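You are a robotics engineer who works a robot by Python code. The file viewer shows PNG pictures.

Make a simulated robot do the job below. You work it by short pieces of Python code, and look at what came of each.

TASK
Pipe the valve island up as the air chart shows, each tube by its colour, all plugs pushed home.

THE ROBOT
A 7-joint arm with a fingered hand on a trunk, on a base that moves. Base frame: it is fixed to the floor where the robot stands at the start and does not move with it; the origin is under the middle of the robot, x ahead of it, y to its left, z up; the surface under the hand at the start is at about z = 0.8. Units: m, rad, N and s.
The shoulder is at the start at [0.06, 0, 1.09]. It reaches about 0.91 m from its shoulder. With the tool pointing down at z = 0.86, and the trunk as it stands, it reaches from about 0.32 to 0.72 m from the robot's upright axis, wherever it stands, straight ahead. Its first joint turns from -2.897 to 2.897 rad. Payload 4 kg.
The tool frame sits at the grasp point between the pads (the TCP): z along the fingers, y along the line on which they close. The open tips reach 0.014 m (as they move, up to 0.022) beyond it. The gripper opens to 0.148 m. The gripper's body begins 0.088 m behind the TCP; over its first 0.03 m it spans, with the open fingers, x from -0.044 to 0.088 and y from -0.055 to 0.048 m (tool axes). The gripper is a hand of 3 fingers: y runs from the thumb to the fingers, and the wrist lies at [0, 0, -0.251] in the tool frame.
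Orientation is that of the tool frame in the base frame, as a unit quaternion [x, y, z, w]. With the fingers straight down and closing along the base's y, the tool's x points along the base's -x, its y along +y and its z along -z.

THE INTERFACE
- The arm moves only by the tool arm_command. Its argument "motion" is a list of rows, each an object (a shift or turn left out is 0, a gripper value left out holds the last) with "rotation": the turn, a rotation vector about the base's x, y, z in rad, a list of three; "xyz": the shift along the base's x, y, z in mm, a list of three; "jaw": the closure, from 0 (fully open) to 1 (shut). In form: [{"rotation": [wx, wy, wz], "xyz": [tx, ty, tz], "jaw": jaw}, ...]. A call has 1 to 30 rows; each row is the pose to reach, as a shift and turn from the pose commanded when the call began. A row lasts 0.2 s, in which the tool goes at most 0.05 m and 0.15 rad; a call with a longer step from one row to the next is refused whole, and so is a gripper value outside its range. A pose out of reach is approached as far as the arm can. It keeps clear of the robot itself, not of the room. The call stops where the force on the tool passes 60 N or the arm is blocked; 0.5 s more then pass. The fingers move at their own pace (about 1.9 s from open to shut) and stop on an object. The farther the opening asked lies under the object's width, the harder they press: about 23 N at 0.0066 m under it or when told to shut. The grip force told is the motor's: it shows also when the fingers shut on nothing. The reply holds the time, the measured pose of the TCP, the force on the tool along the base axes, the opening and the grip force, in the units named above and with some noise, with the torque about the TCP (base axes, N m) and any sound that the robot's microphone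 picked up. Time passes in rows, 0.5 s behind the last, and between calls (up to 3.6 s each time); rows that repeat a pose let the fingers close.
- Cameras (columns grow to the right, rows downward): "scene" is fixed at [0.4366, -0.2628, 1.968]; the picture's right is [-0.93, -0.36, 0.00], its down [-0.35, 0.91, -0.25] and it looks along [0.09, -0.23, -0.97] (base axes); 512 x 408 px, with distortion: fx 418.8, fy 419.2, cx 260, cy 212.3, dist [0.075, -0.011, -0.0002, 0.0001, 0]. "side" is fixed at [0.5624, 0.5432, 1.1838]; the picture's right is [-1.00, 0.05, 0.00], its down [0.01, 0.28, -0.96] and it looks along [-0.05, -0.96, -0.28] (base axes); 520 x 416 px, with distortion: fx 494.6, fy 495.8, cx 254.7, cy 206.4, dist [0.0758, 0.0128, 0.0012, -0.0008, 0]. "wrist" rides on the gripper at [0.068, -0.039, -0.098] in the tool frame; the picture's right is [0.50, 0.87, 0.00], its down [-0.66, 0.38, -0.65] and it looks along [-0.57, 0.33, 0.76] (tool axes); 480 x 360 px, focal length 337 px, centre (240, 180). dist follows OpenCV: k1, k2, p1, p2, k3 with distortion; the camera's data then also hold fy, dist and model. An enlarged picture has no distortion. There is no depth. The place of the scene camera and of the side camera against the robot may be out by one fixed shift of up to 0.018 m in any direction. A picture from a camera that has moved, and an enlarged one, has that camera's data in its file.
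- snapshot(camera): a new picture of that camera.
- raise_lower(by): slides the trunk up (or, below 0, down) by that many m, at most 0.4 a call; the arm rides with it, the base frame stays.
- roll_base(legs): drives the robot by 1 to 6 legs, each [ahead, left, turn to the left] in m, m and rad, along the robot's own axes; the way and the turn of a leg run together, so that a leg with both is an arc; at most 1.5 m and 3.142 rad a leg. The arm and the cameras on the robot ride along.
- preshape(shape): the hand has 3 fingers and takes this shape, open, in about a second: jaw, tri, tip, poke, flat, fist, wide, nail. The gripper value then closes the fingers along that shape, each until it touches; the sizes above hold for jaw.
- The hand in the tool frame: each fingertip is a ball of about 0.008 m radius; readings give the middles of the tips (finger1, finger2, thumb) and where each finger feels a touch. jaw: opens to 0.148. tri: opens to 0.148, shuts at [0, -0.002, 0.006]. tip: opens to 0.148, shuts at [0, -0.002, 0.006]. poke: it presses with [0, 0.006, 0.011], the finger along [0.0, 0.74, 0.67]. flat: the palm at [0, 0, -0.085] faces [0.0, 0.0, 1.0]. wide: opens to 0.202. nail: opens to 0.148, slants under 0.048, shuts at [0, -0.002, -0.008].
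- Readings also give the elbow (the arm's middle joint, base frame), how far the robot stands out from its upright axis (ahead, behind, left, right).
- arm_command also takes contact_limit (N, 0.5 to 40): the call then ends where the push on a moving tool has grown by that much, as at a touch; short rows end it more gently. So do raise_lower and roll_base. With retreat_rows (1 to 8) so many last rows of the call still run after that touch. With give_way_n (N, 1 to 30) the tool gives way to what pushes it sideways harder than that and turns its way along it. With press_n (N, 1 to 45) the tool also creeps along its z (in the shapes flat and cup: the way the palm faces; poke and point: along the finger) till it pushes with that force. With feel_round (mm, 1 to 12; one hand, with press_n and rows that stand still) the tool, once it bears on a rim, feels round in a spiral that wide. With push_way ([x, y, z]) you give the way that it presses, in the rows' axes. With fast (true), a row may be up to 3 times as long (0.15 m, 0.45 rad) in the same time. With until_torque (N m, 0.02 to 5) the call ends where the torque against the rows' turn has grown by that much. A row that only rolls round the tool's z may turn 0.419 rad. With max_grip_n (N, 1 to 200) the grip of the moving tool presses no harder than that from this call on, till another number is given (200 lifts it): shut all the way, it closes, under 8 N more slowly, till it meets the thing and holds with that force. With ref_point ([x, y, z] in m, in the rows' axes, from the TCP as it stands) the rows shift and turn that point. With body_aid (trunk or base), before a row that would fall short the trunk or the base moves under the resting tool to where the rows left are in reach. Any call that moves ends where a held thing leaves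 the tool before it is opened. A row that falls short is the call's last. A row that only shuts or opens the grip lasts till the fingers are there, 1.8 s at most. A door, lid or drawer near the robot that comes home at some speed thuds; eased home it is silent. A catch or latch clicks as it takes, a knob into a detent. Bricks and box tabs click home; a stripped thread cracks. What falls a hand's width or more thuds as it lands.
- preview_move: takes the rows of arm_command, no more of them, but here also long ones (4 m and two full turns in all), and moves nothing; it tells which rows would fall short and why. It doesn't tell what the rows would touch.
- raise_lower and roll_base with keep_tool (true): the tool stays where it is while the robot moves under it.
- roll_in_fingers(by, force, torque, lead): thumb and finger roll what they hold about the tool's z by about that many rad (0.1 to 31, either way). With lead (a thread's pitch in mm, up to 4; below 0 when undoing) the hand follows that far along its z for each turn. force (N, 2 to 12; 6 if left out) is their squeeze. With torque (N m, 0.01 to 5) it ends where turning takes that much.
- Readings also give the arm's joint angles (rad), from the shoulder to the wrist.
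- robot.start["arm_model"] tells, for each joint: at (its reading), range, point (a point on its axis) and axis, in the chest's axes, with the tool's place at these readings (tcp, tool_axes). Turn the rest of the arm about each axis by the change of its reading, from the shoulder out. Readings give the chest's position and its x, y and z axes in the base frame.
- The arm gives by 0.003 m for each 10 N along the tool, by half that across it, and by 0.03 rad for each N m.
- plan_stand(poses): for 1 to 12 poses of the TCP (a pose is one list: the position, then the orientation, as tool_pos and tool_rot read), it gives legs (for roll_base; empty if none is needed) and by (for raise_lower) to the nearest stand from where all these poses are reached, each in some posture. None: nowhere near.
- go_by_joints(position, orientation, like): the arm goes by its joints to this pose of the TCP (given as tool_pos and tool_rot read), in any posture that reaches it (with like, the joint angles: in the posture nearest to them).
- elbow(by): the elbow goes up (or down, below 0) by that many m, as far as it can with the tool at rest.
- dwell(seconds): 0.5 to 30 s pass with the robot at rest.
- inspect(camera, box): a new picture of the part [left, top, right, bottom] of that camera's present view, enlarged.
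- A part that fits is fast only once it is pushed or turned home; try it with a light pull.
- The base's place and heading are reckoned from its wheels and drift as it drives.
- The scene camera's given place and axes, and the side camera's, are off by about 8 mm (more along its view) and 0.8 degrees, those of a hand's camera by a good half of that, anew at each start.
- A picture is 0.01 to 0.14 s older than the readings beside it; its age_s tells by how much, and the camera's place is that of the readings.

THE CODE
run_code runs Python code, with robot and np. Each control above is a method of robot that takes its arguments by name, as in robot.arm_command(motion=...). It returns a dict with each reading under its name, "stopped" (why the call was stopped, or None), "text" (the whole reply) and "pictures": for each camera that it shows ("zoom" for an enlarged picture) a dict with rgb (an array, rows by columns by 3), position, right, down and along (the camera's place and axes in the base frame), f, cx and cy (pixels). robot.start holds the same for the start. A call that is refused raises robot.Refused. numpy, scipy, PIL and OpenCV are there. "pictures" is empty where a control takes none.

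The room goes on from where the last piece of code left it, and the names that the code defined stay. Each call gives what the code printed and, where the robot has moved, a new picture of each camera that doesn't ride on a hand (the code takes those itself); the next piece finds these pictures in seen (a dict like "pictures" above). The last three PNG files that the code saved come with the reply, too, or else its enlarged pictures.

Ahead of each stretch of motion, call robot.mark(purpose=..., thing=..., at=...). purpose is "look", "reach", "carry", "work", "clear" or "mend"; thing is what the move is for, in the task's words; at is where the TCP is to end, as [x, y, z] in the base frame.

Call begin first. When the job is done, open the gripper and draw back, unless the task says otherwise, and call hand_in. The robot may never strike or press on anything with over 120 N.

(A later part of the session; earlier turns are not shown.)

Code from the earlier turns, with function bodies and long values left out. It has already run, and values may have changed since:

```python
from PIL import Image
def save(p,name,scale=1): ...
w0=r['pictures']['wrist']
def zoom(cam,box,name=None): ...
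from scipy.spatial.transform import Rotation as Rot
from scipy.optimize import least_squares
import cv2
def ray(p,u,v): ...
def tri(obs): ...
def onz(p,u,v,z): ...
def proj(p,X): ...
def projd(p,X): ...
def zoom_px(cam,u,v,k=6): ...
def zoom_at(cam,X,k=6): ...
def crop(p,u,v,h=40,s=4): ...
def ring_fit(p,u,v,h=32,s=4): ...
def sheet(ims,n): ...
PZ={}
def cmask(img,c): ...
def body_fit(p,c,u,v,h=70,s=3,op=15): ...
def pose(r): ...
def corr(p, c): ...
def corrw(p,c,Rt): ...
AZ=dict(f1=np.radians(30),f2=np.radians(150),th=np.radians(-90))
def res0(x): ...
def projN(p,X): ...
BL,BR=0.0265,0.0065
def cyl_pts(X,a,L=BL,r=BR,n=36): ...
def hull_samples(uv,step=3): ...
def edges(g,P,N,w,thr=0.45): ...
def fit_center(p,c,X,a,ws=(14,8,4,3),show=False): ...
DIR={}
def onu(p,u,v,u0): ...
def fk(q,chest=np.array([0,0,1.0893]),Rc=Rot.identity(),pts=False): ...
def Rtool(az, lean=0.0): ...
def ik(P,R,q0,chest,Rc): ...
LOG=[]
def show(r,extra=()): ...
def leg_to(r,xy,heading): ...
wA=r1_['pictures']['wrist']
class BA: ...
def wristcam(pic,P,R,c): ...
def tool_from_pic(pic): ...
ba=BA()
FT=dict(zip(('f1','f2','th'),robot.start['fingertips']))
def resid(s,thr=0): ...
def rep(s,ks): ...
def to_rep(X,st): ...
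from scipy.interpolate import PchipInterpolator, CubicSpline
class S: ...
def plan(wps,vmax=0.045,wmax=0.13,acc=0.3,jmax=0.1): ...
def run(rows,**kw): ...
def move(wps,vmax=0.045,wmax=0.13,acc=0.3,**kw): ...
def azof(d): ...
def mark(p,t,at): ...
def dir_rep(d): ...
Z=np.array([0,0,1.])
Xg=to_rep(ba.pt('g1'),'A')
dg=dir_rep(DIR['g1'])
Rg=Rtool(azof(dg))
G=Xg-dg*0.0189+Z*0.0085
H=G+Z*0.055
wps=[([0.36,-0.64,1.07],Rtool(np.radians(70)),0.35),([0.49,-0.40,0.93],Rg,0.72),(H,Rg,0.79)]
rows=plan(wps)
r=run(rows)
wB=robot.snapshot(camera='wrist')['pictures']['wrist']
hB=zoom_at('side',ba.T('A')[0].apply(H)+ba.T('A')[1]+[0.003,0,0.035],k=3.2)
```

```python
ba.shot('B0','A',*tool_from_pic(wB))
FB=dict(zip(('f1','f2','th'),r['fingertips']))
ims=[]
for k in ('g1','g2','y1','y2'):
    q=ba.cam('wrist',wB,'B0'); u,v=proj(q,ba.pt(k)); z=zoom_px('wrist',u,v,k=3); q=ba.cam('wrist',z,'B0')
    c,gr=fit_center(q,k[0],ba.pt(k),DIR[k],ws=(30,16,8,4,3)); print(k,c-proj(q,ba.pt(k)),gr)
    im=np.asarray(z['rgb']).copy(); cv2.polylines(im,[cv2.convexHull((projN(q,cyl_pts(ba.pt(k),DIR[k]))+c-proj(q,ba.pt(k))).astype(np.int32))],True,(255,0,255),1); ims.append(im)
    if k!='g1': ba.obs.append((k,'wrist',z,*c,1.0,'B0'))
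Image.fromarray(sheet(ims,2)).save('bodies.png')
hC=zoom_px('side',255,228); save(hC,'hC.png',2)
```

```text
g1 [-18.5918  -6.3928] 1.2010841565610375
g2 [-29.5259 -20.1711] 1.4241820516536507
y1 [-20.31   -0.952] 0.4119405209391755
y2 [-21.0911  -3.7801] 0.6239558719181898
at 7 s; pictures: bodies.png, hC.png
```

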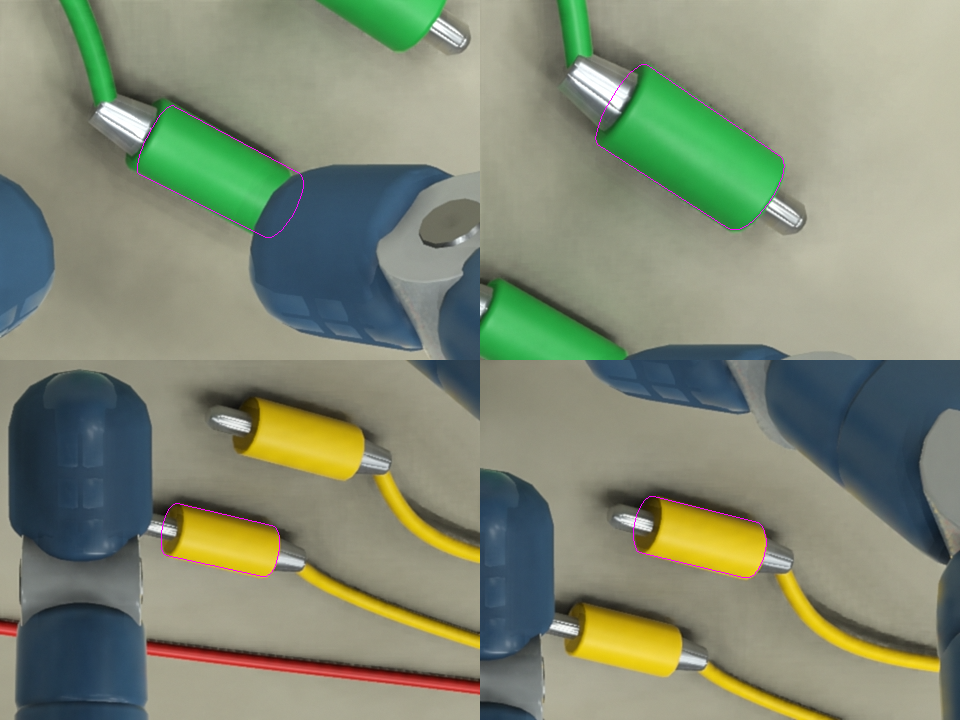

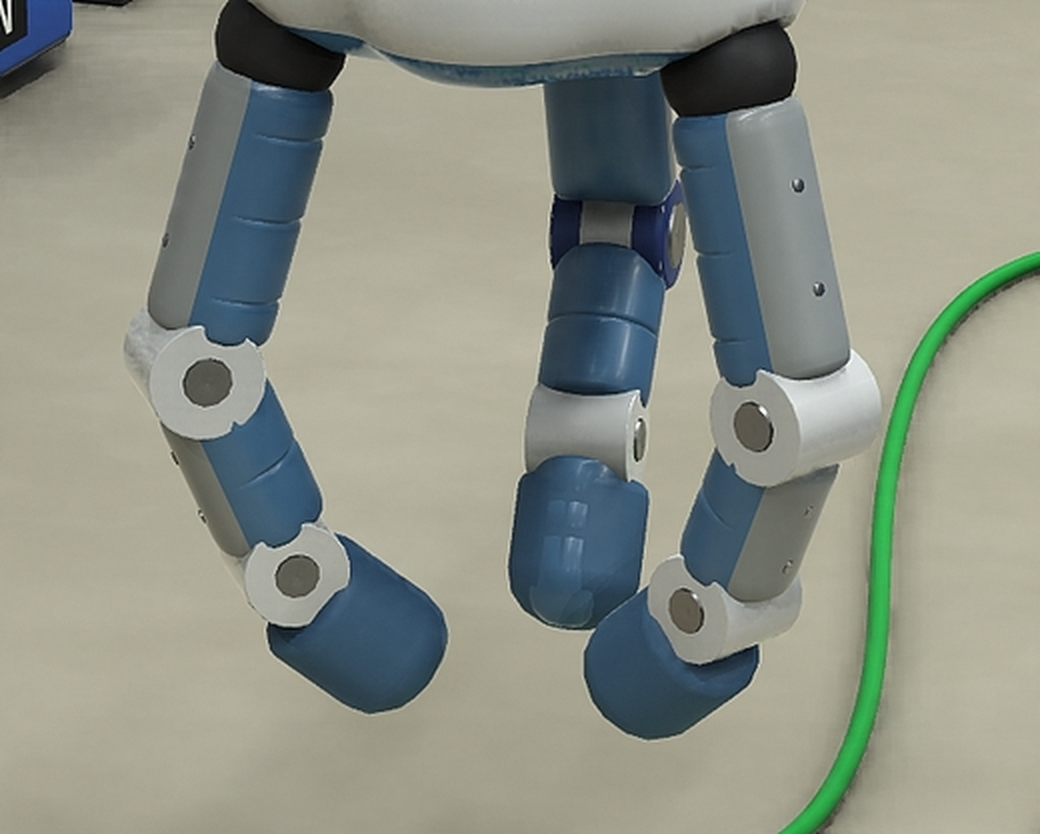

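```python
for k,u,v in [('f2',375,640),('f1',657,666),('th',575,565)]: ba.tips.append((FB[k],'side',hC,(u+.5)/2-.5,(v+.5)/2-.5,6.,'B0'))
print(ba.solve())
for it in range(2):
    for i,o in enumerate(ba.obs):
        if o[6]=='B0':
            q=ba.cam('wrist',o[2],'B0'); c,gr=fit_center(q,o[0][0],ba.pt(o[0]),DIR[o[0]],ws=(6,4,3)); ba.obs[i]=(o[0],'wrist',o[2],*c,1.0,'B0'); print(o[0],round(gr,2))
    print(ba.solve())
resid(ba,1.0); rep(ba,('scene','side','wrist','tip','face','pv','zplug','st_A','n_B0')); print(np.diff(ba.p['pv']))
Pt,Rt=ba.tool('B0'); q=ba.cam('side',hC)
def in_plane(q,u,v,az,off):
    o,d=ray(q,(u+.5)/2-.5,(v+.5)/2-.5); o=Rt.inv().apply(o-Pt); d=Rt.inv().apply(d); n=np.array([-np.sin(az),np.cos(az),0]); e=np.array([np.cos(az),np.sin(az),0])
    X=o+d*(off-o@n)/(d@n); return np.round([X@e*1000,X[2]*1000],1)
for nm,u,v,az,off in [('f2 mid',207,382,AZ['f2'],-.0095),('f2 dist',297,574,AZ['f2'],-.0085),('f2 sph',375,640,AZ['f2'],0),('f1 mid',753,426,AZ['f1'],.0095),('f1 dist',686,609,AZ['f1'],.0085),('f1 sph',657,666,AZ['f1'],0)]:
    print(nm,in_plane(q,u,v,az,off))
print('mm/px',(Pt-q['position'])@q['along']/q['f']/2*1000)
```

```text
(np.float64(21.3031367884141), 175)
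g2 -0.06
y1 -0.21
y2 0.17
(np.float64(10.556729621436325), 175)
g2 -0.53
y1 -0.29
y2 0.02
(np.float64(10.52490749726828), 175)
tip [-0.    -0.081 -0.009] scene s0 [ 6.1 -0.2]
tip [0.02  0.011 0.005] side B0 [ 0.6 -7.2]
scene [-0.007  -0.0122 -0.0076 -0.0061  0.0068 -0.0061] [0.0026 0.0017 0.0015 0.0017 0.0024 0.0024]
side [-0.0037 -0.0098 -0.0063  0.0032  0.0002  0.0034] [0.0022 0.0018 0.0009 0.0007 0.0011 0.0024]
wrist [ 0.0047 -0.0017  0.0023 -0.0031  0.0051  0.0021] [0.0007 0.001  0.0011 0.0016 0.002  0.0017]
tip [ 0.0016 -0.0031] [0.0003 0.0007]
face [-0.3967  0.8779  0.8501] [0.0025 0.001  0.001 ]
pv [ 0.1483  0.0681 -0.1321 -0.1721 -0.2122 -0.2522 -0.2922 -0.3322 -0.4925 -0.6527] [0.0018 0.0017 0.0016 0.0016 0.0016 0.0016 0.0016 0.0016 0.0016 0.0017]
zplug [0.8065] [0.0009]
st_A [0.0003 0.0126 0.0093] [0.0009 0.0013 0.0023]
n_B0 [-0.      0.     -0.0001  0.0001 -0.0002  0.0004] [0.0004 0.0004 0.0004 0.0015 0.0015 0.0014]
[-0.0802 -0.2002 -0.0401 -0.0401 -0.04   -0.04   -0.04   -0.1603 -0.1602]
f2 mid [ 51.9 -42.4]
f2 dist [ 38.6 -11.2]
f2 sph [24.7  3.7]
f1 mid [ 52.  -42.6]
f1 dist [ 38.6 -11.3]
f1 sph [25.2  3.6]
mm/px 0.15011175374326036
at 7 s; pictures: none, as the robot has not moved
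```

```python
def dvec(az,el=0.): return np.array([np.cos(az)*np.cos(el),np.sin(az)*np.cos(el),np.sin(el)])
def fit_plug(cams,c,X,az,el=0.,free=(0,1,3),ws=(10,6,4,3,2),prior=None):
    x=np.r_[X,az,el].astype(float); free=list(free); x0=x.copy()
    gs=[cv2.GaussianBlur(cmask(q['rgb'],c),(0,0),0.7) for q in cams]
    for w in ws:
        D=[]
        for q,g in zip(cams,gs):
            P,N=hull_samples(projN(q,cyl_pts(x[:3],dvec(x[3],x[4])))); E,NN=edges(g,P,N,w)
            if len(E)<5: continue
            o=np.clip(np.round(E+3*NN).astype(int),0,[q['rgb'].shape[1]-1,q['rgb'].shape[0]-1]); col=np.asarray(q['rgb'])[o[:,1],o[:,0]].astype(float)
            ok=(col[:,2]-col[:,0])<0.12*col.sum(1)/3+4   # not against a blue finger
            if ok.sum()>3: D.append((q,E[ok],NN[ok]))
        def f(y):
            xx=x.copy(); xx[free]=y[:-1]; pts=cyl_pts(xx[:3],dvec(xx[3],xx[4]))
            out=[(E*NN).sum(1)-(projN(q,pts)@NN.T).max(0)-y[-1] for q,E,NN in D]+[[y[-1]*3]]
            if prior is not None: out.append((xx-x0)[free]/np.array(prior)[free])
            return np.concatenate(out)
        s=least_squares(f,np.r_[x[free],0],loss='cauchy',f_scale=0.7,x_scale=np.r_[np.array([.001,.001,.001,.03,.03])[free],1]); x[free]=s.x[:-1]
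    return x,float(np.median(abs(s.fun))),len(s.fun)
def draw_plug(q,x,s=1):
    im=np.asarray(q['rgb']).copy()
    if s!=1: im=cv2.resize(im,None,fx=s,fy=s,interpolation=cv2.INTER_CUBIC)
    a=dvec(x[3],x[4]); T=lambda uv:np.round(((uv+.5)*s-.5)*8).astype(np.int32)
    cv2.polylines(im,[cv2.convexHull(T(projN(q,cyl_pts(x[:3],a))))],True,(255,0,255),1,cv2.LINE_AA,3)
    for X in (x[:3]+a*(BL/2+0.009),x[:3]-a*(BL/2+0.008)): cv2.circle(im,tuple(int(v) for v in T(proj(q,X))),16,(255,0,0),1,cv2.LINE_AA,3)
    return im
ims=[]; PL={}
for k in ('g1','g2'):
    q=ba.cam('wrist',wB,'B0'); z=zoom_px('wrist',*proj(q,ba.pt(k)),k=3); q=ba.cam('wrist',z,'B0')
    x_,e,n=fit_plug([q],'g',ba.pt(k),azof(DIR[k])); print(k,x_[:3]-ba.pt(k),np.degrees([x_[3],azof(DIR[k])]),e,n); ims.append(draw_plug(q,x_)); PL[k]=x_
    q=ba.cam('scene',PZ['g']); x_,e,n=fit_plug([q],'g',ba.pt(k),azof(DIR[k]),ws=(3,2,2)); print(k,x_[:3]-ba.pt(k),np.degrees(x_[3]),e,n); ims.append(draw_plug(q,x_))
Image.fromarray(sheet(ims,2)).save('bodies.png')
```

```text
g1 [0.0002 0.001  0.    ] [73.0924 73.2017] 0.8799485719786961 94
g1 [-0.     -0.0001  0.    ] 71.73200879338768 0.33190068070761447 73
g2 [-0.      0.0001  0.    ] [69.2923 71.8748] 0.987684250358617 71
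g2 [-0.0001 -0.0001  0.    ] 71.12776340084534 0.29153842354414017 74
at 7 s; pictures: bodies.png
```

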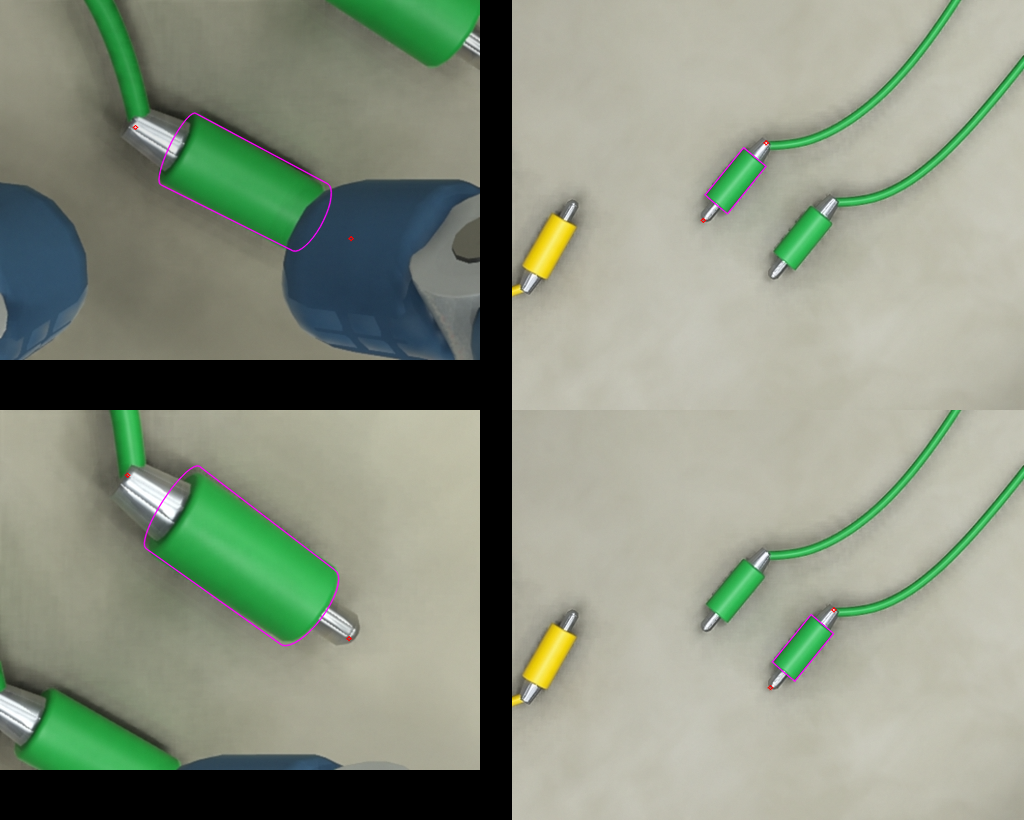

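```python
BL=0.026
def cyl_pts(X,a,L=0.0257,r=0.0064,n=36):
    a=a/np.linalg.norm(a); e1=np.cross(a,[0,0,1.]); e1/=np.linalg.norm(e1); e2=np.cross(a,e1)
    th=np.linspace(0,2*np.pi,n,endpoint=False); ring=r*(np.outer(np.cos(th),e1)+np.outer(np.sin(th),e2))
    return np.r_[X+a*L/2+ring,X-a*L/2+ring]
def w2r_pose(Pw,Rw,shot):
    # world tool pose -> reported pose, by way of the latest shot
    Pt,Rt=ba.tool(shot); st,Pr,Rr=ba.shots[shot]; Rs,t=ba.T(st)
    return Rs.inv().apply(Pw-t),Rs.inv()*Rw
LEAN=np.radians(5)
def grasp_pose(X,az,back=0.009,lean=LEAN,zt=0.8160):
    Rw=Rtool(az,lean); pin=np.asarray(X)-dvec(az)*back; Pw=pin-Rw.apply([0.0003,0.0085,0.005]); Pw[2]=zt
    Rs,t=ba.T(S.st); return Rs.inv().apply(Pw-t),Rs.inv()*Rw
G,Rg=grasp_pose(ba.pt('g1')+[0.0001,0.0004,0],np.radians(72.3)); print(G,S.P,r['tool_pos'],tool_from_pic(wB)[0])
S.P,S.R=tool_from_pic(wB)
mark('reach','green tube plug',G)
r=move([(G+Z*0.022,Rg,0.81),(G-Z*0.0015,Rg,0.81)],vmax=0.005,acc=0.5,contact_limit=2.5); print(r['text'])
wC=robot.snapshot(camera='wrist')['pictures']['wrist']; save(wC,'wC.png',2)
hC2=zoom_at('side',ba.pt('g1')+[0,0,0.015]); save(hC2,'hC.png',2)
```

```text
[ 0.5177 -0.3234  0.816 ] [ 0.5203 -0.3174  0.8657] [0.5209, -0.3158, 0.8652] [ 0.5197 -0.3164  0.8633]
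time: 10.4
tool_pos: [0.5203, -0.3243, 0.8167]
tool_rot: [0.156, 0.987, 0.043, 0.007]
ft_force: [0.3, 0.5, 1.5]
ft_torque: [-0.02, -0.02, 0.02]
width: 0.0296
gripper_force: 0.1
shape: jaw
fingertips: [[0.0201, 0.0112, 0.0068], [-0.0202, 0.0111, 0.0052], [-0.0005, -0.0217, 0.006]]
touch: [-, -, [0.0004, -0.0242, 0.0147]]
joint angles: [-1.114, 0.932, -0.646, 1.648, 0.845, 0.812, -1.581]
elbow: [0.2622, -0.3101, 1.2669]
joints allow a turn about the tool's z of: [4.712, -2.793]
trunk travel left (down, up): [-0.526, 0.064]
robot x, y, heading: [-0.0257, -0.4607, -0.393]
stands out: [0.512, 0.313, 0.372, 0.299]
chest position: [-0.026, -0.4593, 1.09]
chest axes: [[0.9259, -0.3777, 0.0], [0.3777, 0.9259, -0.0002], [0.0001, 0.0001, 1.0]]
stopped in row 11: the force on the tool changed by as much as was asked; the commanded pose now lies on the row's line, as far along as the tool got
at 10 s; pictures: scene, side, wC.png, hC.png
```

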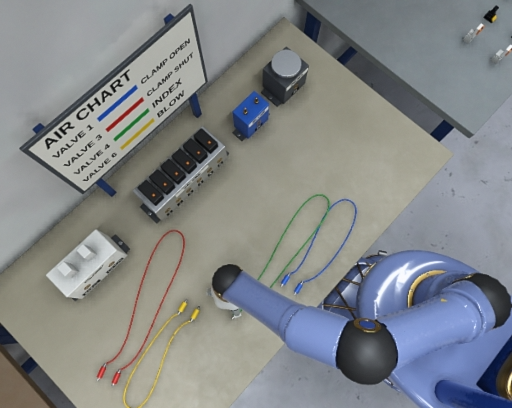

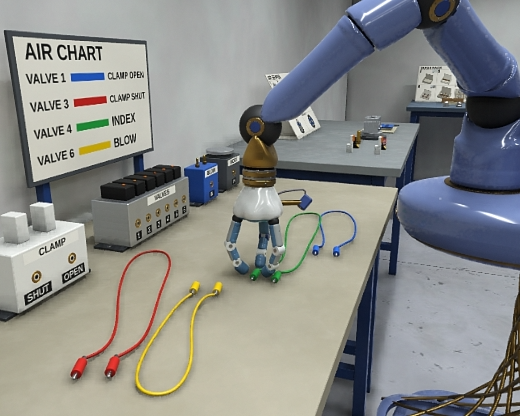

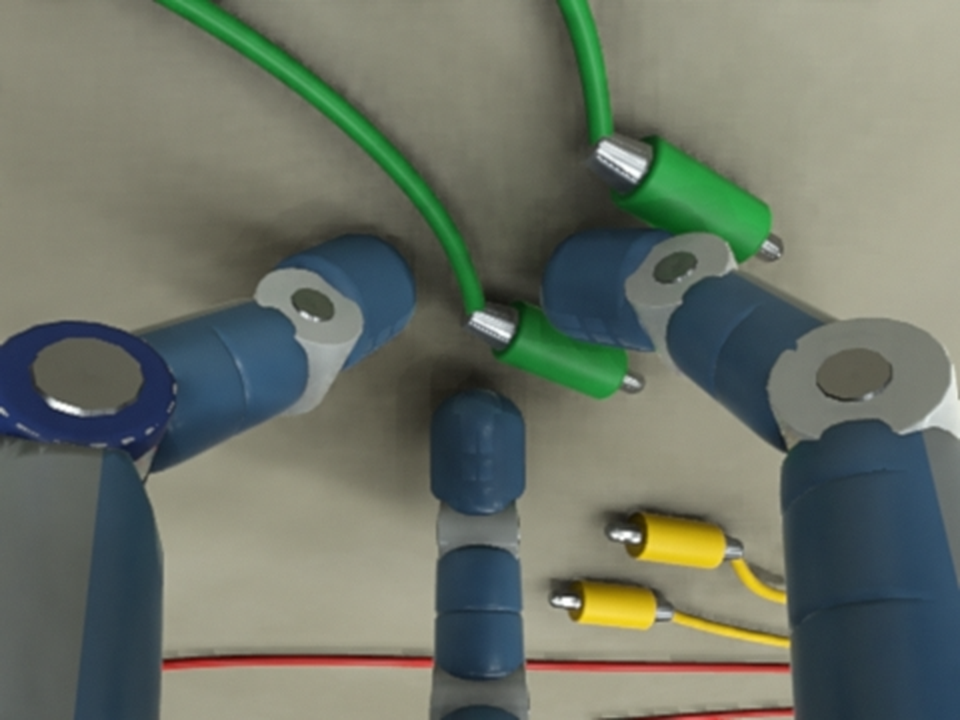

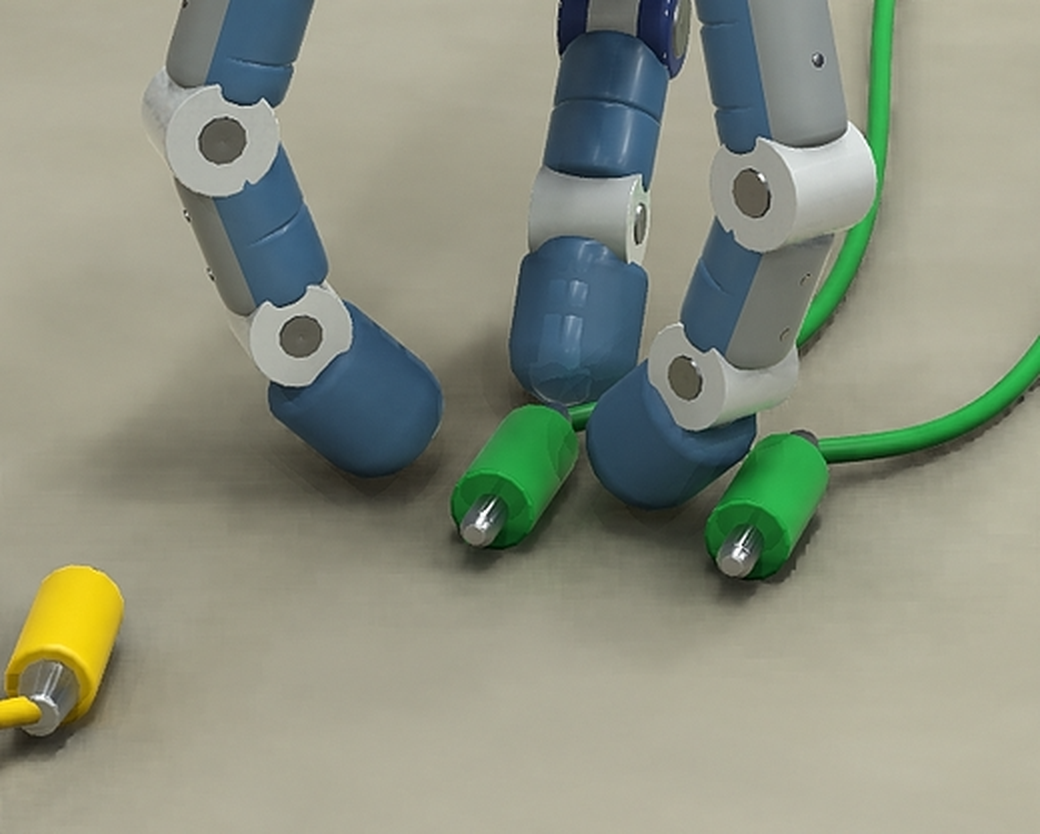

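```python
for nm,pic,rr in [('w0',w0,robot.start),('wA',wA,LOG[0]),('wB',wB,LOG[1]),('wC',wC,LOG[2])]:
    P,R=pose(rr); print(nm,R.inv().apply(pic['position']-P),R.inv().apply(pic['right']),R.inv().apply(pic['along']),pic.get('age_s'))
    Pf,Rf=fk(rr['joint angles'],np.array(rr['chest position']),Rot.from_matrix(np.array(rr['chest axes'])).inv() if False else Rot.from_matrix(np.array(rr['chest axes']).T))
    print('   fk-read',Pf-P)
print(robot.snapshot(camera='wrist')['pictures']['wrist']['position'],wC['position'])
```

```text
w0 [ 0.0662 -0.0402 -0.0976] [ 0.4997  0.8662 -0.0029] [-0.567   0.3295  0.7549] 0.029
   fk-read [ 0.0006 -0.0002 -0.0003]
wA [ 0.0669 -0.0401 -0.0968] [0.499  0.8666 0.0001] [-0.5677  0.3269  0.7555] 0.026
   fk-read [0.0005 0.0007 0.0003]
wB [ 0.0673 -0.0405 -0.0958] [0.4988 0.8667 0.0031] [-0.5684  0.3244  0.7561] 0.042
   fk-read [-0.0005 -0.0002  0.0001]
wC [ 0.0673 -0.04   -0.0985] [0.4995 0.8663 0.0013] [-0.5682  0.3265  0.7552] 0.033
   fk-read [-0.0015  0.0003 -0.0007]
[ 0.4413 -0.3496  0.9113] [ 0.4413 -0.3496  0.9113]
at 10 s; pictures: none, as the robot has not moved
```

```python
def fit_sphere_px(p,u,v,rad,angs,ws=(8,4,3)):
    f=np.asarray(p['rgb']).astype(float); g=cv2.GaussianBlur((f[...,2]-f[...,0])/(f.sum(2)+20)/0.2+0.2,(0,0),0.8)
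    th=np.radians(np.linspace(*angs,40)); N=np.c_[np.cos(th),np.sin(th)]; x=np.array([u,v,rad],float)
    for w in ws:
        E,NN=edges(g,x[:2]+x[2]*N,N,w,thr=0.5)
        x=least_squares(lambda y:np.r_[np.linalg.norm(E-y[:2],axis=1)-y[2],(y[2]-rad)*0.3],x,loss='soft_l1',f_scale=0.7).x
    return x
# tool-frame wrist camera (camera-defined tool frame T)
def camT(pic): return wristcam(pic,np.zeros(3),Rot.identity(),ba.p['wrist'])
zc=zoom_px('wrist',250,175,k=2.4); q=camT(zc); im=np.asarray(zc['rgb']).copy(); SPH={}
for k,(u,v,rad,angs) in dict(th=(358,287,55,(-110,50)),f1=(601,291,59,(120,280)),f2=(478,437,47,(-180,0))).items():
    o,d=ray(wC,u/2,v/2); uu,vv=proj(zc,o+d); s=fit_sphere_px(zc,uu,vv,rad/2*zc['f']/wC['f'],angs)
    cv2.circle(im,(int(s[0]*8),int(s[1]*8)),int(s[2]*8),(255,0,255),1,cv2.LINE_AA,3)
    o,d=ray(q,s[0],s[1]); X=o+d*(0.0035-o[2])/d[2]; SPH[k]=X; print(k,s,X*1000,'r',s[2]/q['f']*((X-o)@q['along'])*1000)
ba.shot('C0','A',*tool_from_pic(wC))
for k in ('g1','g2','y1','y2'):
    q=ba.cam('wrist',wC,'C0'); z=zoom_px('wrist',*proj(q,ba.pt(k)),k=3); q=ba.cam('wrist',z,'C0')
    x_,e,n=fit_plug([q],k[0],ba.pt(k),azof(DIR[k]),ws=(25,15,8,4,3,2)); print(k,x_[:3]-ba.pt(k),np.degrees(x_[3]),e,n)
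    ba.obs.append((k,'wrist',z,*proj(q,x_[:3]),1.5,'C0'))
    if k=='g1':
        Pt,Rt=ba.tool('C0'); print('in tool',Rt.inv().apply(x_[:3]-Pt)*1000,Rt.inv().apply(dvec(x_[3]))); im2=draw_plug(q,x_)
Image.fromarray(sheet([im,im2],2)).save('bodies.png')
```

```text
th [ 68.4288 110.3275  70.4953] [  0.3957 -25.7147   3.5   ] r 10.453281649755034
f1 [363.6687 108.5574  76.3123] [22.2738 12.2551  3.5   ] r 11.336466310838444
f2 [212.7226 284.0321  58.2455] [-21.9027  11.6418   3.5   ] r 10.43385456067101
g1 [0.0016 0.0014 0.    ] 71.29171830303765 0.12743973110484497 63
in tool [ 0.8716 18.682  12.6503] [-0.0219  0.9963  0.0833]
g2 [0.0011 0.0016 0.    ] 71.09994848551878 0.13463129099346416 106
y1 [0.0031 0.002  0.    ] -96.68281664978348 0.19488828487141774 98
y2 [0.0027 0.0022 0.    ] -98.9480018460373 0.5098576645791011 95
at 10 s; pictures: bodies.png
```

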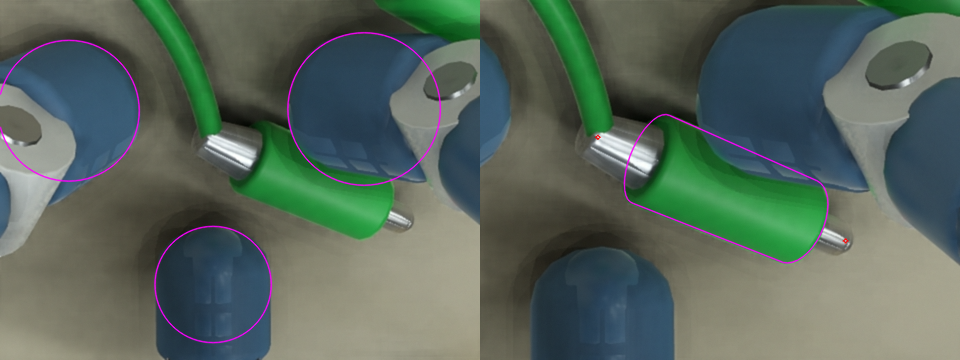

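```python
NS=[.0009]*3+[.002]*3
def _shot(s,name,st,P,R):
    s.shots[name]=(st,np.array(P),R); s.add('n_'+name,np.zeros(6),NS)
BA.shot=_shot
for k in ba.shots: ba.pr['n_'+k]=(np.zeros(6),np.array(NS))
for k,s_ in dict(th=(68.43,110.33),f1=(363.67,108.56),f2=(212.72,284.03)).items():
    ba.tips.append(([0.0228*np.cos(AZ[k]),0.0228*np.sin(AZ[k]),0.0062],'wrist',zc,*s_,3.,'C0'))
FC={k:[0.0228*np.cos(AZ[k]),0.0228*np.sin(AZ[k]),0.0062] for k in AZ}
for k,u,v in [('f2',371,405),('f1',659,436),('th',577,338)]: ba.tips.append((FC[k],'side',hC2,(u+.5)/2-.5,(v+.5)/2-.5,3.,'C0'))
for i,t_ in enumerate(ba.tips):
    if t_[6]=='B0':
        k=min(AZ,key=lambda k:np.linalg.norm(np.array(FB[k])-t_[0])); ba.tips[i]=([0.0236*np.cos(AZ[k]),0.0236*np.sin(AZ[k]),0.0062],)+t_[1:5]+(3.,'B0')
print(ba.solve()); resid(ba,1.0); rep(ba,('scene','side','wrist','tip','face','zplug','st_A','n_B0','n_C0')); print(np.diff(ba.p['pv']))
Pt,Rt=ba.tool('C0'); print(Pt,'in tool',Rt.inv().apply(ba.pt('g1')-Pt)*1000,Rt.inv().apply(dvec(np.radians(71.4))))
```

```text
(np.float64(16.25462710469022), 201)
tip [0.071 0.041 0.006] side s0 [1.7 1.9]
tip [-0.    -0.081 -0.009] scene s0 [ 8.  -2.2]
tip [-0.071  0.042  0.006] scene A0 [-2.7 -0.9]
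tip [0.02  0.011 0.006] wrist C0 [-3.3  1.2]
tip [-0.02   0.011  0.006] wrist C0 [ 2.9 -1.1]
tip [-0.02   0.011  0.006] side C0 [ 4.1 -2.3]
tip [0.02  0.011 0.006] side C0 [-2.5 -2.6]
scene [-0.006  -0.012  -0.0063 -0.0058  0.0074 -0.0054] [0.0026 0.0018 0.0018 0.0016 0.0024 0.0028]
side [-0.0041 -0.0088 -0.0056  0.0032  0.0002  0.0042] [0.0026 0.002  0.0011 0.0007 0.0011 0.0028]
wrist [ 0.0043 -0.0012  0.0019 -0.0032  0.0053  0.0015] [0.0004 0.0004 0.0009 0.0017 0.0018 0.002 ]
tip [ 0.0022 -0.0031] [0.0002 0.0007]
face [-0.3959  0.878   0.8506] [0.0029 0.0014 0.001 ]
zplug [0.8071] [0.001]
st_A [0.0003 0.0121 0.01  ] [0.0013 0.0017 0.0026]
n_B0 [ 0.0001  0.0004  0.0001  0.0004 -0.0003  0.0004] [0.0006 0.0006 0.0006 0.002  0.0018 0.0016]
n_C0 [-0.0002 -0.0003 -0.0014 -0.0001 -0.0004  0.0003] [0.0006 0.0006 0.0007 0.0019 0.0018 0.0016]
[-0.0802 -0.2003 -0.0401 -0.0401 -0.04   -0.0401 -0.04   -0.1603 -0.1602]
[ 0.518  -0.307   0.8161] in tool [ 1.7076 18.2763 10.619 ] [-0.021   0.9963  0.0833]
at 10 s; pictures: none, as the robot has not moved
```

```python
mark('reach','green tube plug',S.P)
d=S.R.apply([1.8,0.4,0]); d[2]=0
rz=[0,0,-0.018]
rows=[dict(xyz=list(map(float,d)),rotation=rz,jaw=0.83),dict(xyz=list(map(float,d)),rotation=rz,jaw=0.87),dict(xyz=list(map(float,d)),rotation=rz,jaw=0.92)]
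r=run(rows); print(r['text'])
def wshot(name=None):
    w=robot.snapshot(camera='wrist')['pictures']['wrist']
    if name: save(w,name,2)
    return w
wD=wshot(); zd=zoom_px('wrist',262,175,k=2.6); save(zd,'zd.png',2)
hD=zoom_at('side',ba.pt('g1')+[0,0,0.015]); save(hD,'hC.png',2)
```

```text
time: 12.1
tool_pos: [0.5173, -0.3244, 0.8194]
tool_rot: [0.168, 0.985, 0.043, 0.008]
ft_force: [-0.7, 0.5, -0.3]
mean force: [-0.42, -0.68, 3.74]
ft_torque: [-0.04, -0.01, 0.01]
width: 0.0165
gripper_force: 7.8
shape: jaw
fingertips: [[0.0075, 0.0047, 0.0025], [-0.009, 0.0047, 0.0035], [0.0004, -0.0115, 0.004]]
touch: [[0.0044, 0.0075, 0.0113], [-0.0051, 0.007, 0.012], -]
joint angles: [-1.121, 0.925, -0.651, 1.658, 0.846, 0.808, -1.56]
elbow: [0.2595, -0.3062, 1.2702]
joints allow a turn about the tool's z of: [4.712, -2.793]
trunk travel left (down, up): [-0.526, 0.064]
robot x, y, heading: [-0.0257, -0.4607, -0.393]
stands out: [0.505, 0.313, 0.372, 0.299]
chest position: [-0.0261, -0.4593, 1.09]
chest axes: [[0.926, -0.3776, 0.0], [0.3776, 0.926, -0.0001], [0.0, 0.0001, 1.0]]
stopped in row 3: the held thing left the tool; the commanded pose is now the measured one
at 13 s; pictures: scene, side, zd.png, hC.png
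```

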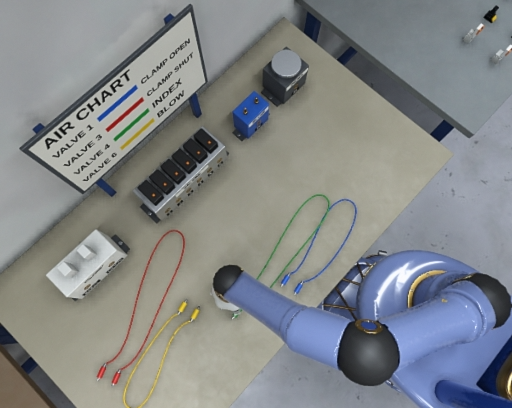

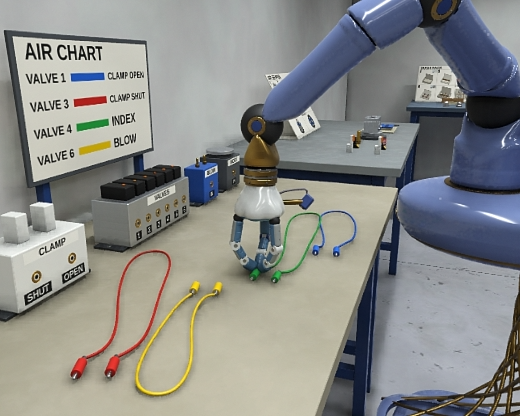

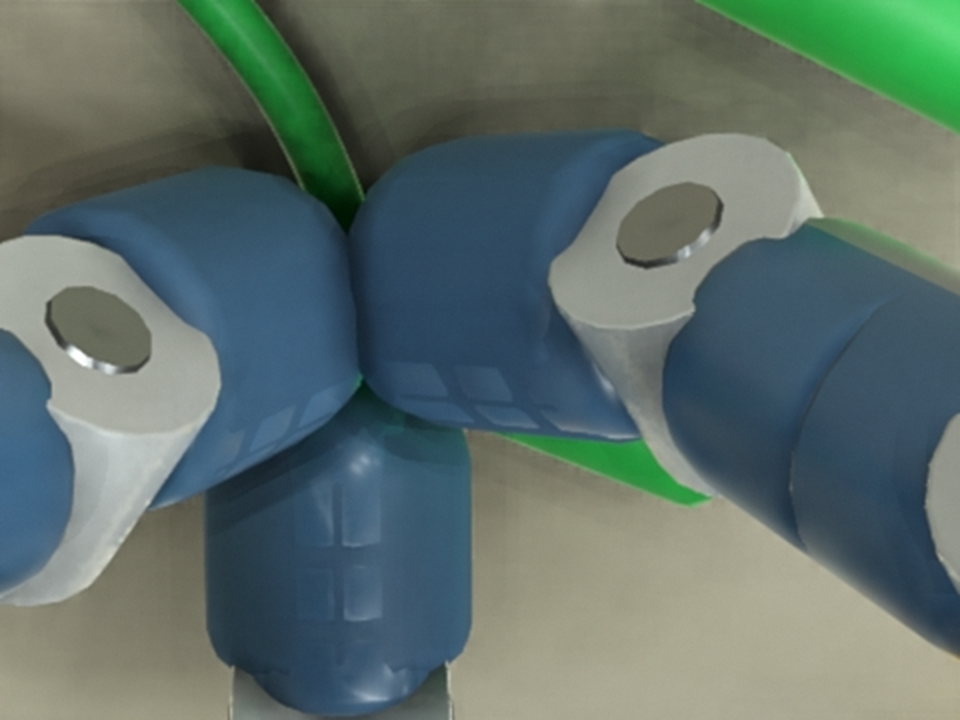

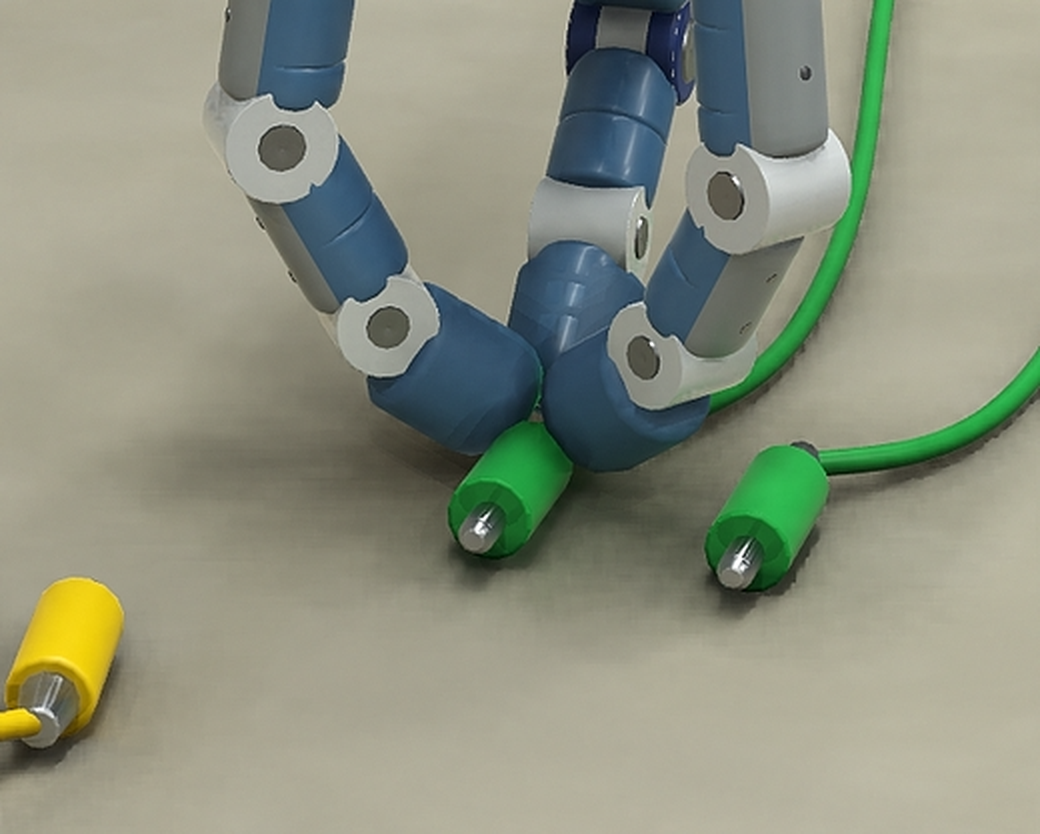

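```python
Rv=Rot.from_euler('z',-0.018)*Rtool(azof(dir_rep(dvec(np.radians(72.3)))))
P1=S.P+Z*0.028+dir_rep(DIR['g1'])*0.002
mark('mend','green tube plug',P1)
rows=[dict(jaw=0.82),dict(jaw=0.8,xyz=[0,0,3])]
rv=(Rv*S.R.inv()).as_rotvec(); d=(P1-S.P)*1000
rows+=[dict(xyz=list(map(float,d*f)),rotation=list(map(float,rv*f)),jaw=j) for f,j in ((0.5,0.78),(1,0.7))]
r=run(rows); show(r,['fingertips'])
r=robot.preshape(shape='nail'); LOG.append(r); S.jaw=0.; print(r['text'])
r=run([dict(jaw=0.4),dict(jaw=0.79)]); print(r['text'])
wE=wshot('wE.png'); hE=zoom_at('side',ba.pt('g1')+[0,0,0.04]); save(hE,'hC.png',2)
```

```text
time 14.7; stopped None; tool_pos [0.5182, -0.3223, 0.8439]; ft_force [-0.5, 0.5, 0.5]; ft_torque [0.02, 0.03, -0.02]; width 0.0443; gripper_force 0.1; joint angles [-1.189, 0.927, -0.726, 1.588, 0.733, 0.916, -1.426]; fingertips [[0.0268, 0.0144, 0.0058], [-0.0265, 0.0151, 0.0062], [-0.0005, -0.0298, 0.0059]]; 
time: 15.6
tool_pos: [0.5182, -0.3222, 0.8438]
tool_rot: [0.167, 0.986, 0.0, 0.0]
ft_force: [-0.6, -0.1, 0.0]
ft_torque: [-0.02, 0.02, 0.0]
width: 0.1397
gripper_force: 0.1
shape: nail
fingertips: [[0.0699, 0.0405, 0.006], [-0.07, 0.0403, 0.0062], [0.0006, -0.0811, 0.0062]]
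joint angles: [-1.189, 0.927, -0.726, 1.588, 0.733, 0.916, -1.426]
elbow: [0.2476, -0.2936, 1.2705]
trunk travel left (down, up): [-0.526, 0.064]
robot x, y, heading: [-0.0257, -0.4607, -0.393]
stands out: [0.532, 0.313, 0.389, 0.299]
chest position: [-0.026, -0.4593, 1.0901]
chest axes: [[0.9259, -0.3777, -0.0001], [0.3777, 0.9259, -0.0002], [0.0001, 0.0002, 1.0]]
time: 18.9
tool_pos: [0.5182, -0.3222, 0.8438]
tool_rot: [0.167, 0.986, 0.0, 0.0]
ft_force: [0.6, 0.6, -0.2]
mean force: [0.1, 0.11, 0.03]
ft_torque: [0.03, 0.0, 0.01]
width: 0.0308
gripper_force: 0.2
shape: nail
fingertips: [[0.0206, 0.0115, -0.0081], [-0.0186, 0.011, -0.0091], [0.0006, -0.0238, -0.0079]]
joint angles: [-1.189, 0.927, -0.726, 1.588, 0.733, 0.916, -1.426]
elbow: [0.2476, -0.2936, 1.2705]
joints allow a turn about the tool's z of: [4.712, -2.793]
trunk travel left (down, up): [-0.526, 0.064]
robot x, y, heading: [-0.0257, -0.4607, -0.393]
stands out: [0.52, 0.313, 0.382, 0.299]
chest position: [-0.026, -0.4593, 1.09]
chest axes: [[0.9259, -0.3777, -0.0001], [0.3777, 0.9259, -0.0002], [0.0001, 0.0002, 1.0]]
at 19 s; pictures: scene, side, wE.png, hC.png
```

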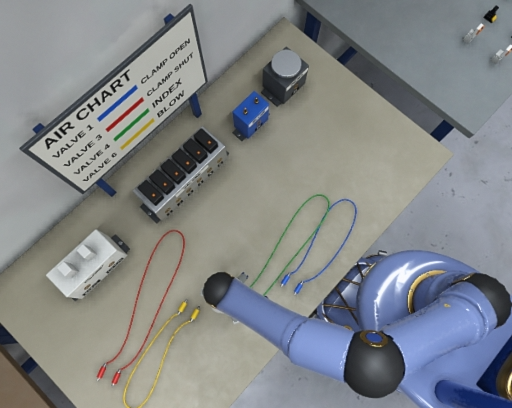

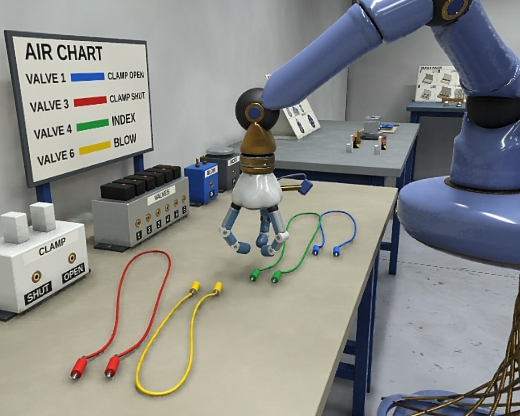

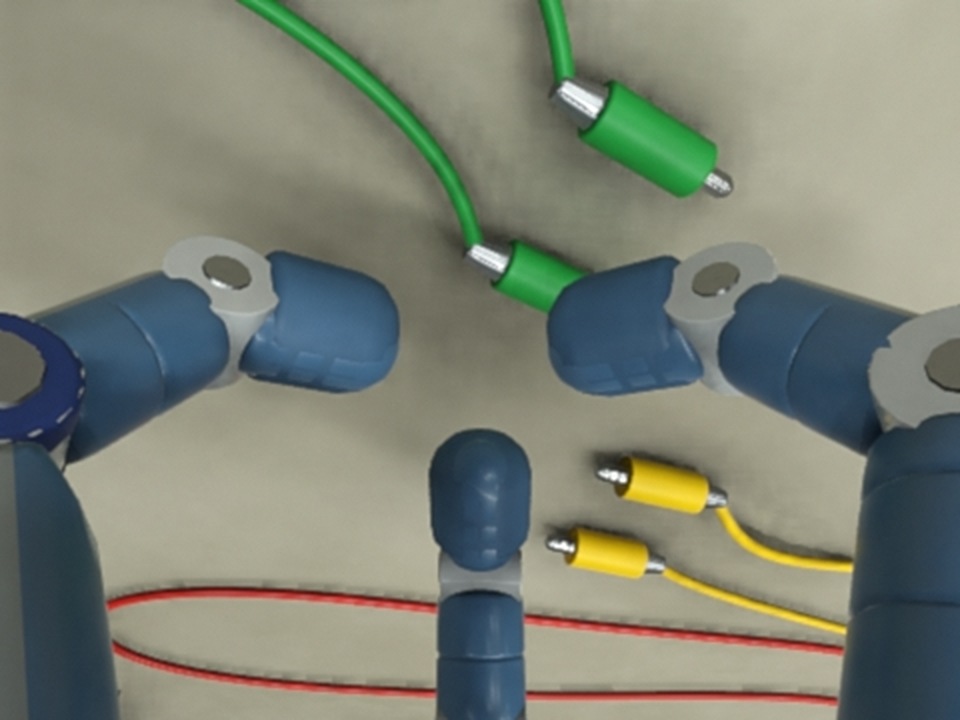

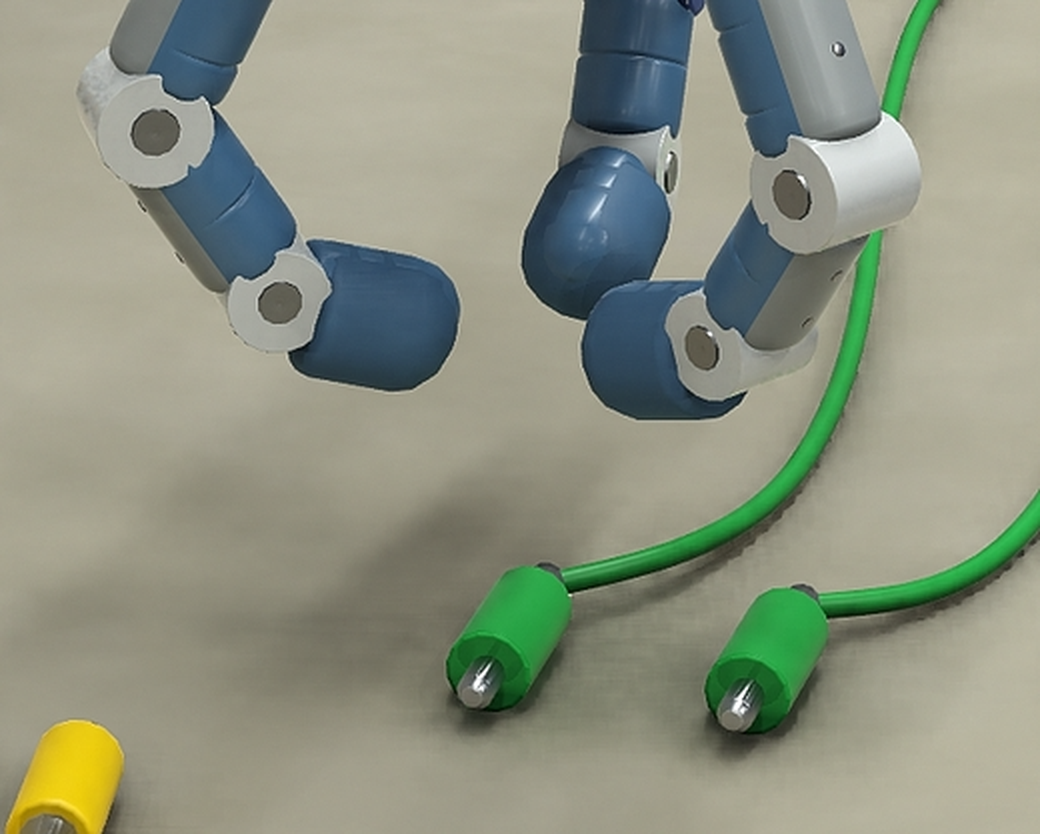

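```python
ba.shot('E0','A',*tool_from_pic(wE))
def add_plug_obs(shot,w,keys,kz=3,sg=1.5,ws=(25,15,8,4,3,2)):
    ims=[]
    for k in keys:
        q=ba.cam('wrist',w,shot); z=zoom_px('wrist',*proj(q,ba.pt(k)),k=kz); q=ba.cam('wrist',z,shot)
        x_,e,n=fit_plug([q],k[0],ba.pt(k),azof(DIR[k]),ws=ws); print(k,x_[:3]-ba.pt(k),round(np.degrees(x_[3]),1),round(e,2),n)
        ba.obs.append((k,'wrist',z,*proj(q,x_[:3]),sg,shot)); ims.append(draw_plug(q,x_))
    return ims
add_plug_obs('E0',wE,('g2','y1','y2')); print(ba.solve(free=['n_E0']),ba.p['n_E0'])
Pt,Rt=ba.tool('E0'); q=ba.cam('side',hE)
for nm,u,v,az,off in [('f2 mid',154,131,AZ['f2'],-.0095),('f2 dist',279,302,AZ['f2'],-.0085),('f2 end',460,315,AZ['f2'],0),('f2 bot',400,390,AZ['f2'],0),('f2 botback',295,372,AZ['f2'],0),('f2 top',415,250,AZ['f2'],0),('f1 mid',791,194,AZ['f1'],.0095),('f1 dist',701,346,AZ['f1'],.0085)]:
    print(nm,in_plane(q,u,v,az,off))
e1=zoom_px('wrist',170,160,k=5); e2=zoom_px('wrist',305,165,k=5); e3=zoom_px('wrist',240,245,k=5)
def bright(p): return np.clip(255*(np.asarray(p['rgb'])/255.)**0.6,0,255).astype(np.uint8)
Image.fromarray(sheet([bright(e) for e in (e1,e2,e3)],2)).save('tips.png')
```

```text
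g2 [-0.0006  0.001   0.    ] 71.7 0.18 155
y1 [-0.      0.0008  0.    ] -99.8 0.46 98
y2 [-0.0002  0.001   0.    ] -98.6 0.2 105
(np.float64(17.257320882680006), 213) [ 0.0007 -0.0008 -0.0004 -0.0002 -0.      0.0008]
f2 mid [ 61.  -45.5]
f2 dist [ 42.6 -16.7]
f2 end [13.1 -8.5]
f2 bot [22.5  2.8]
f2 botback [38.7 -1.8]
f2 top [ 20.  -19.6]
f1 mid [ 60.3 -45.1]
f1 dist [ 41.6 -16.4]
at 19 s; pictures: tips.png
```

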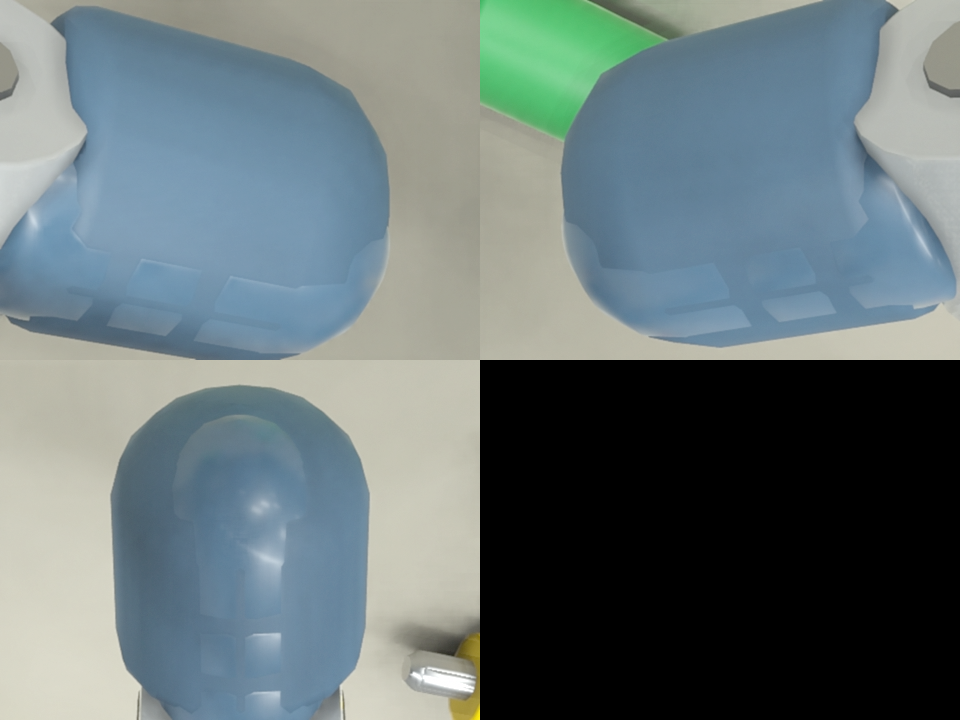

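```python
q=ba.cam('wrist',wE,'E0'); z=zoom_px('wrist',*proj(q,ba.pt('g1')),k=3); q=ba.cam('wrist',z,'E0'); q2=ba.cam('side',hE)
x_,e,n=fit_plug([q,q2],'g',ba.pt('g1'),np.radians(71.4),ws=(20,12,8,4,3,2)); print(x_[:3]-ba.pt('g1'),np.degrees(x_[3]),e,n)
Image.fromarray(sheet([draw_plug(q,x_),draw_plug(q2,x_)],2)).save('bodies.png')
g1=x_.copy()
def delta_to(shot,Pw,Rw):
    # target in my commanded frame = commanded now + (world target - world now)
    Pt,Rt=ba.tool(shot); Rs,_=ba.T(S.st)
    return S.P+Rs.inv().apply(Pw-Pt), Rs.inv()*(Rw*Rt.inv())*Rs*S.R
Rw=Rtool(g1[3]); Pw=g1[:3]-dvec(g1[3])*(0.0083+0.0082); Pw[2]=0.8006-0.002
G,Rg=delta_to('E0',Pw,Rw); print(G,G-S.P,(Rg*S.R.inv()).as_rotvec())
```

```text
[0.001  0.0025 0.    ] 72.77588967040899 0.29236924211766674 135
[ 0.519  -0.3195  0.8014] [ 0.0011  0.003  -0.046 ] [ 0.0033 -0.0042  0.0251]
at 19 s; pictures: bodies.png
```

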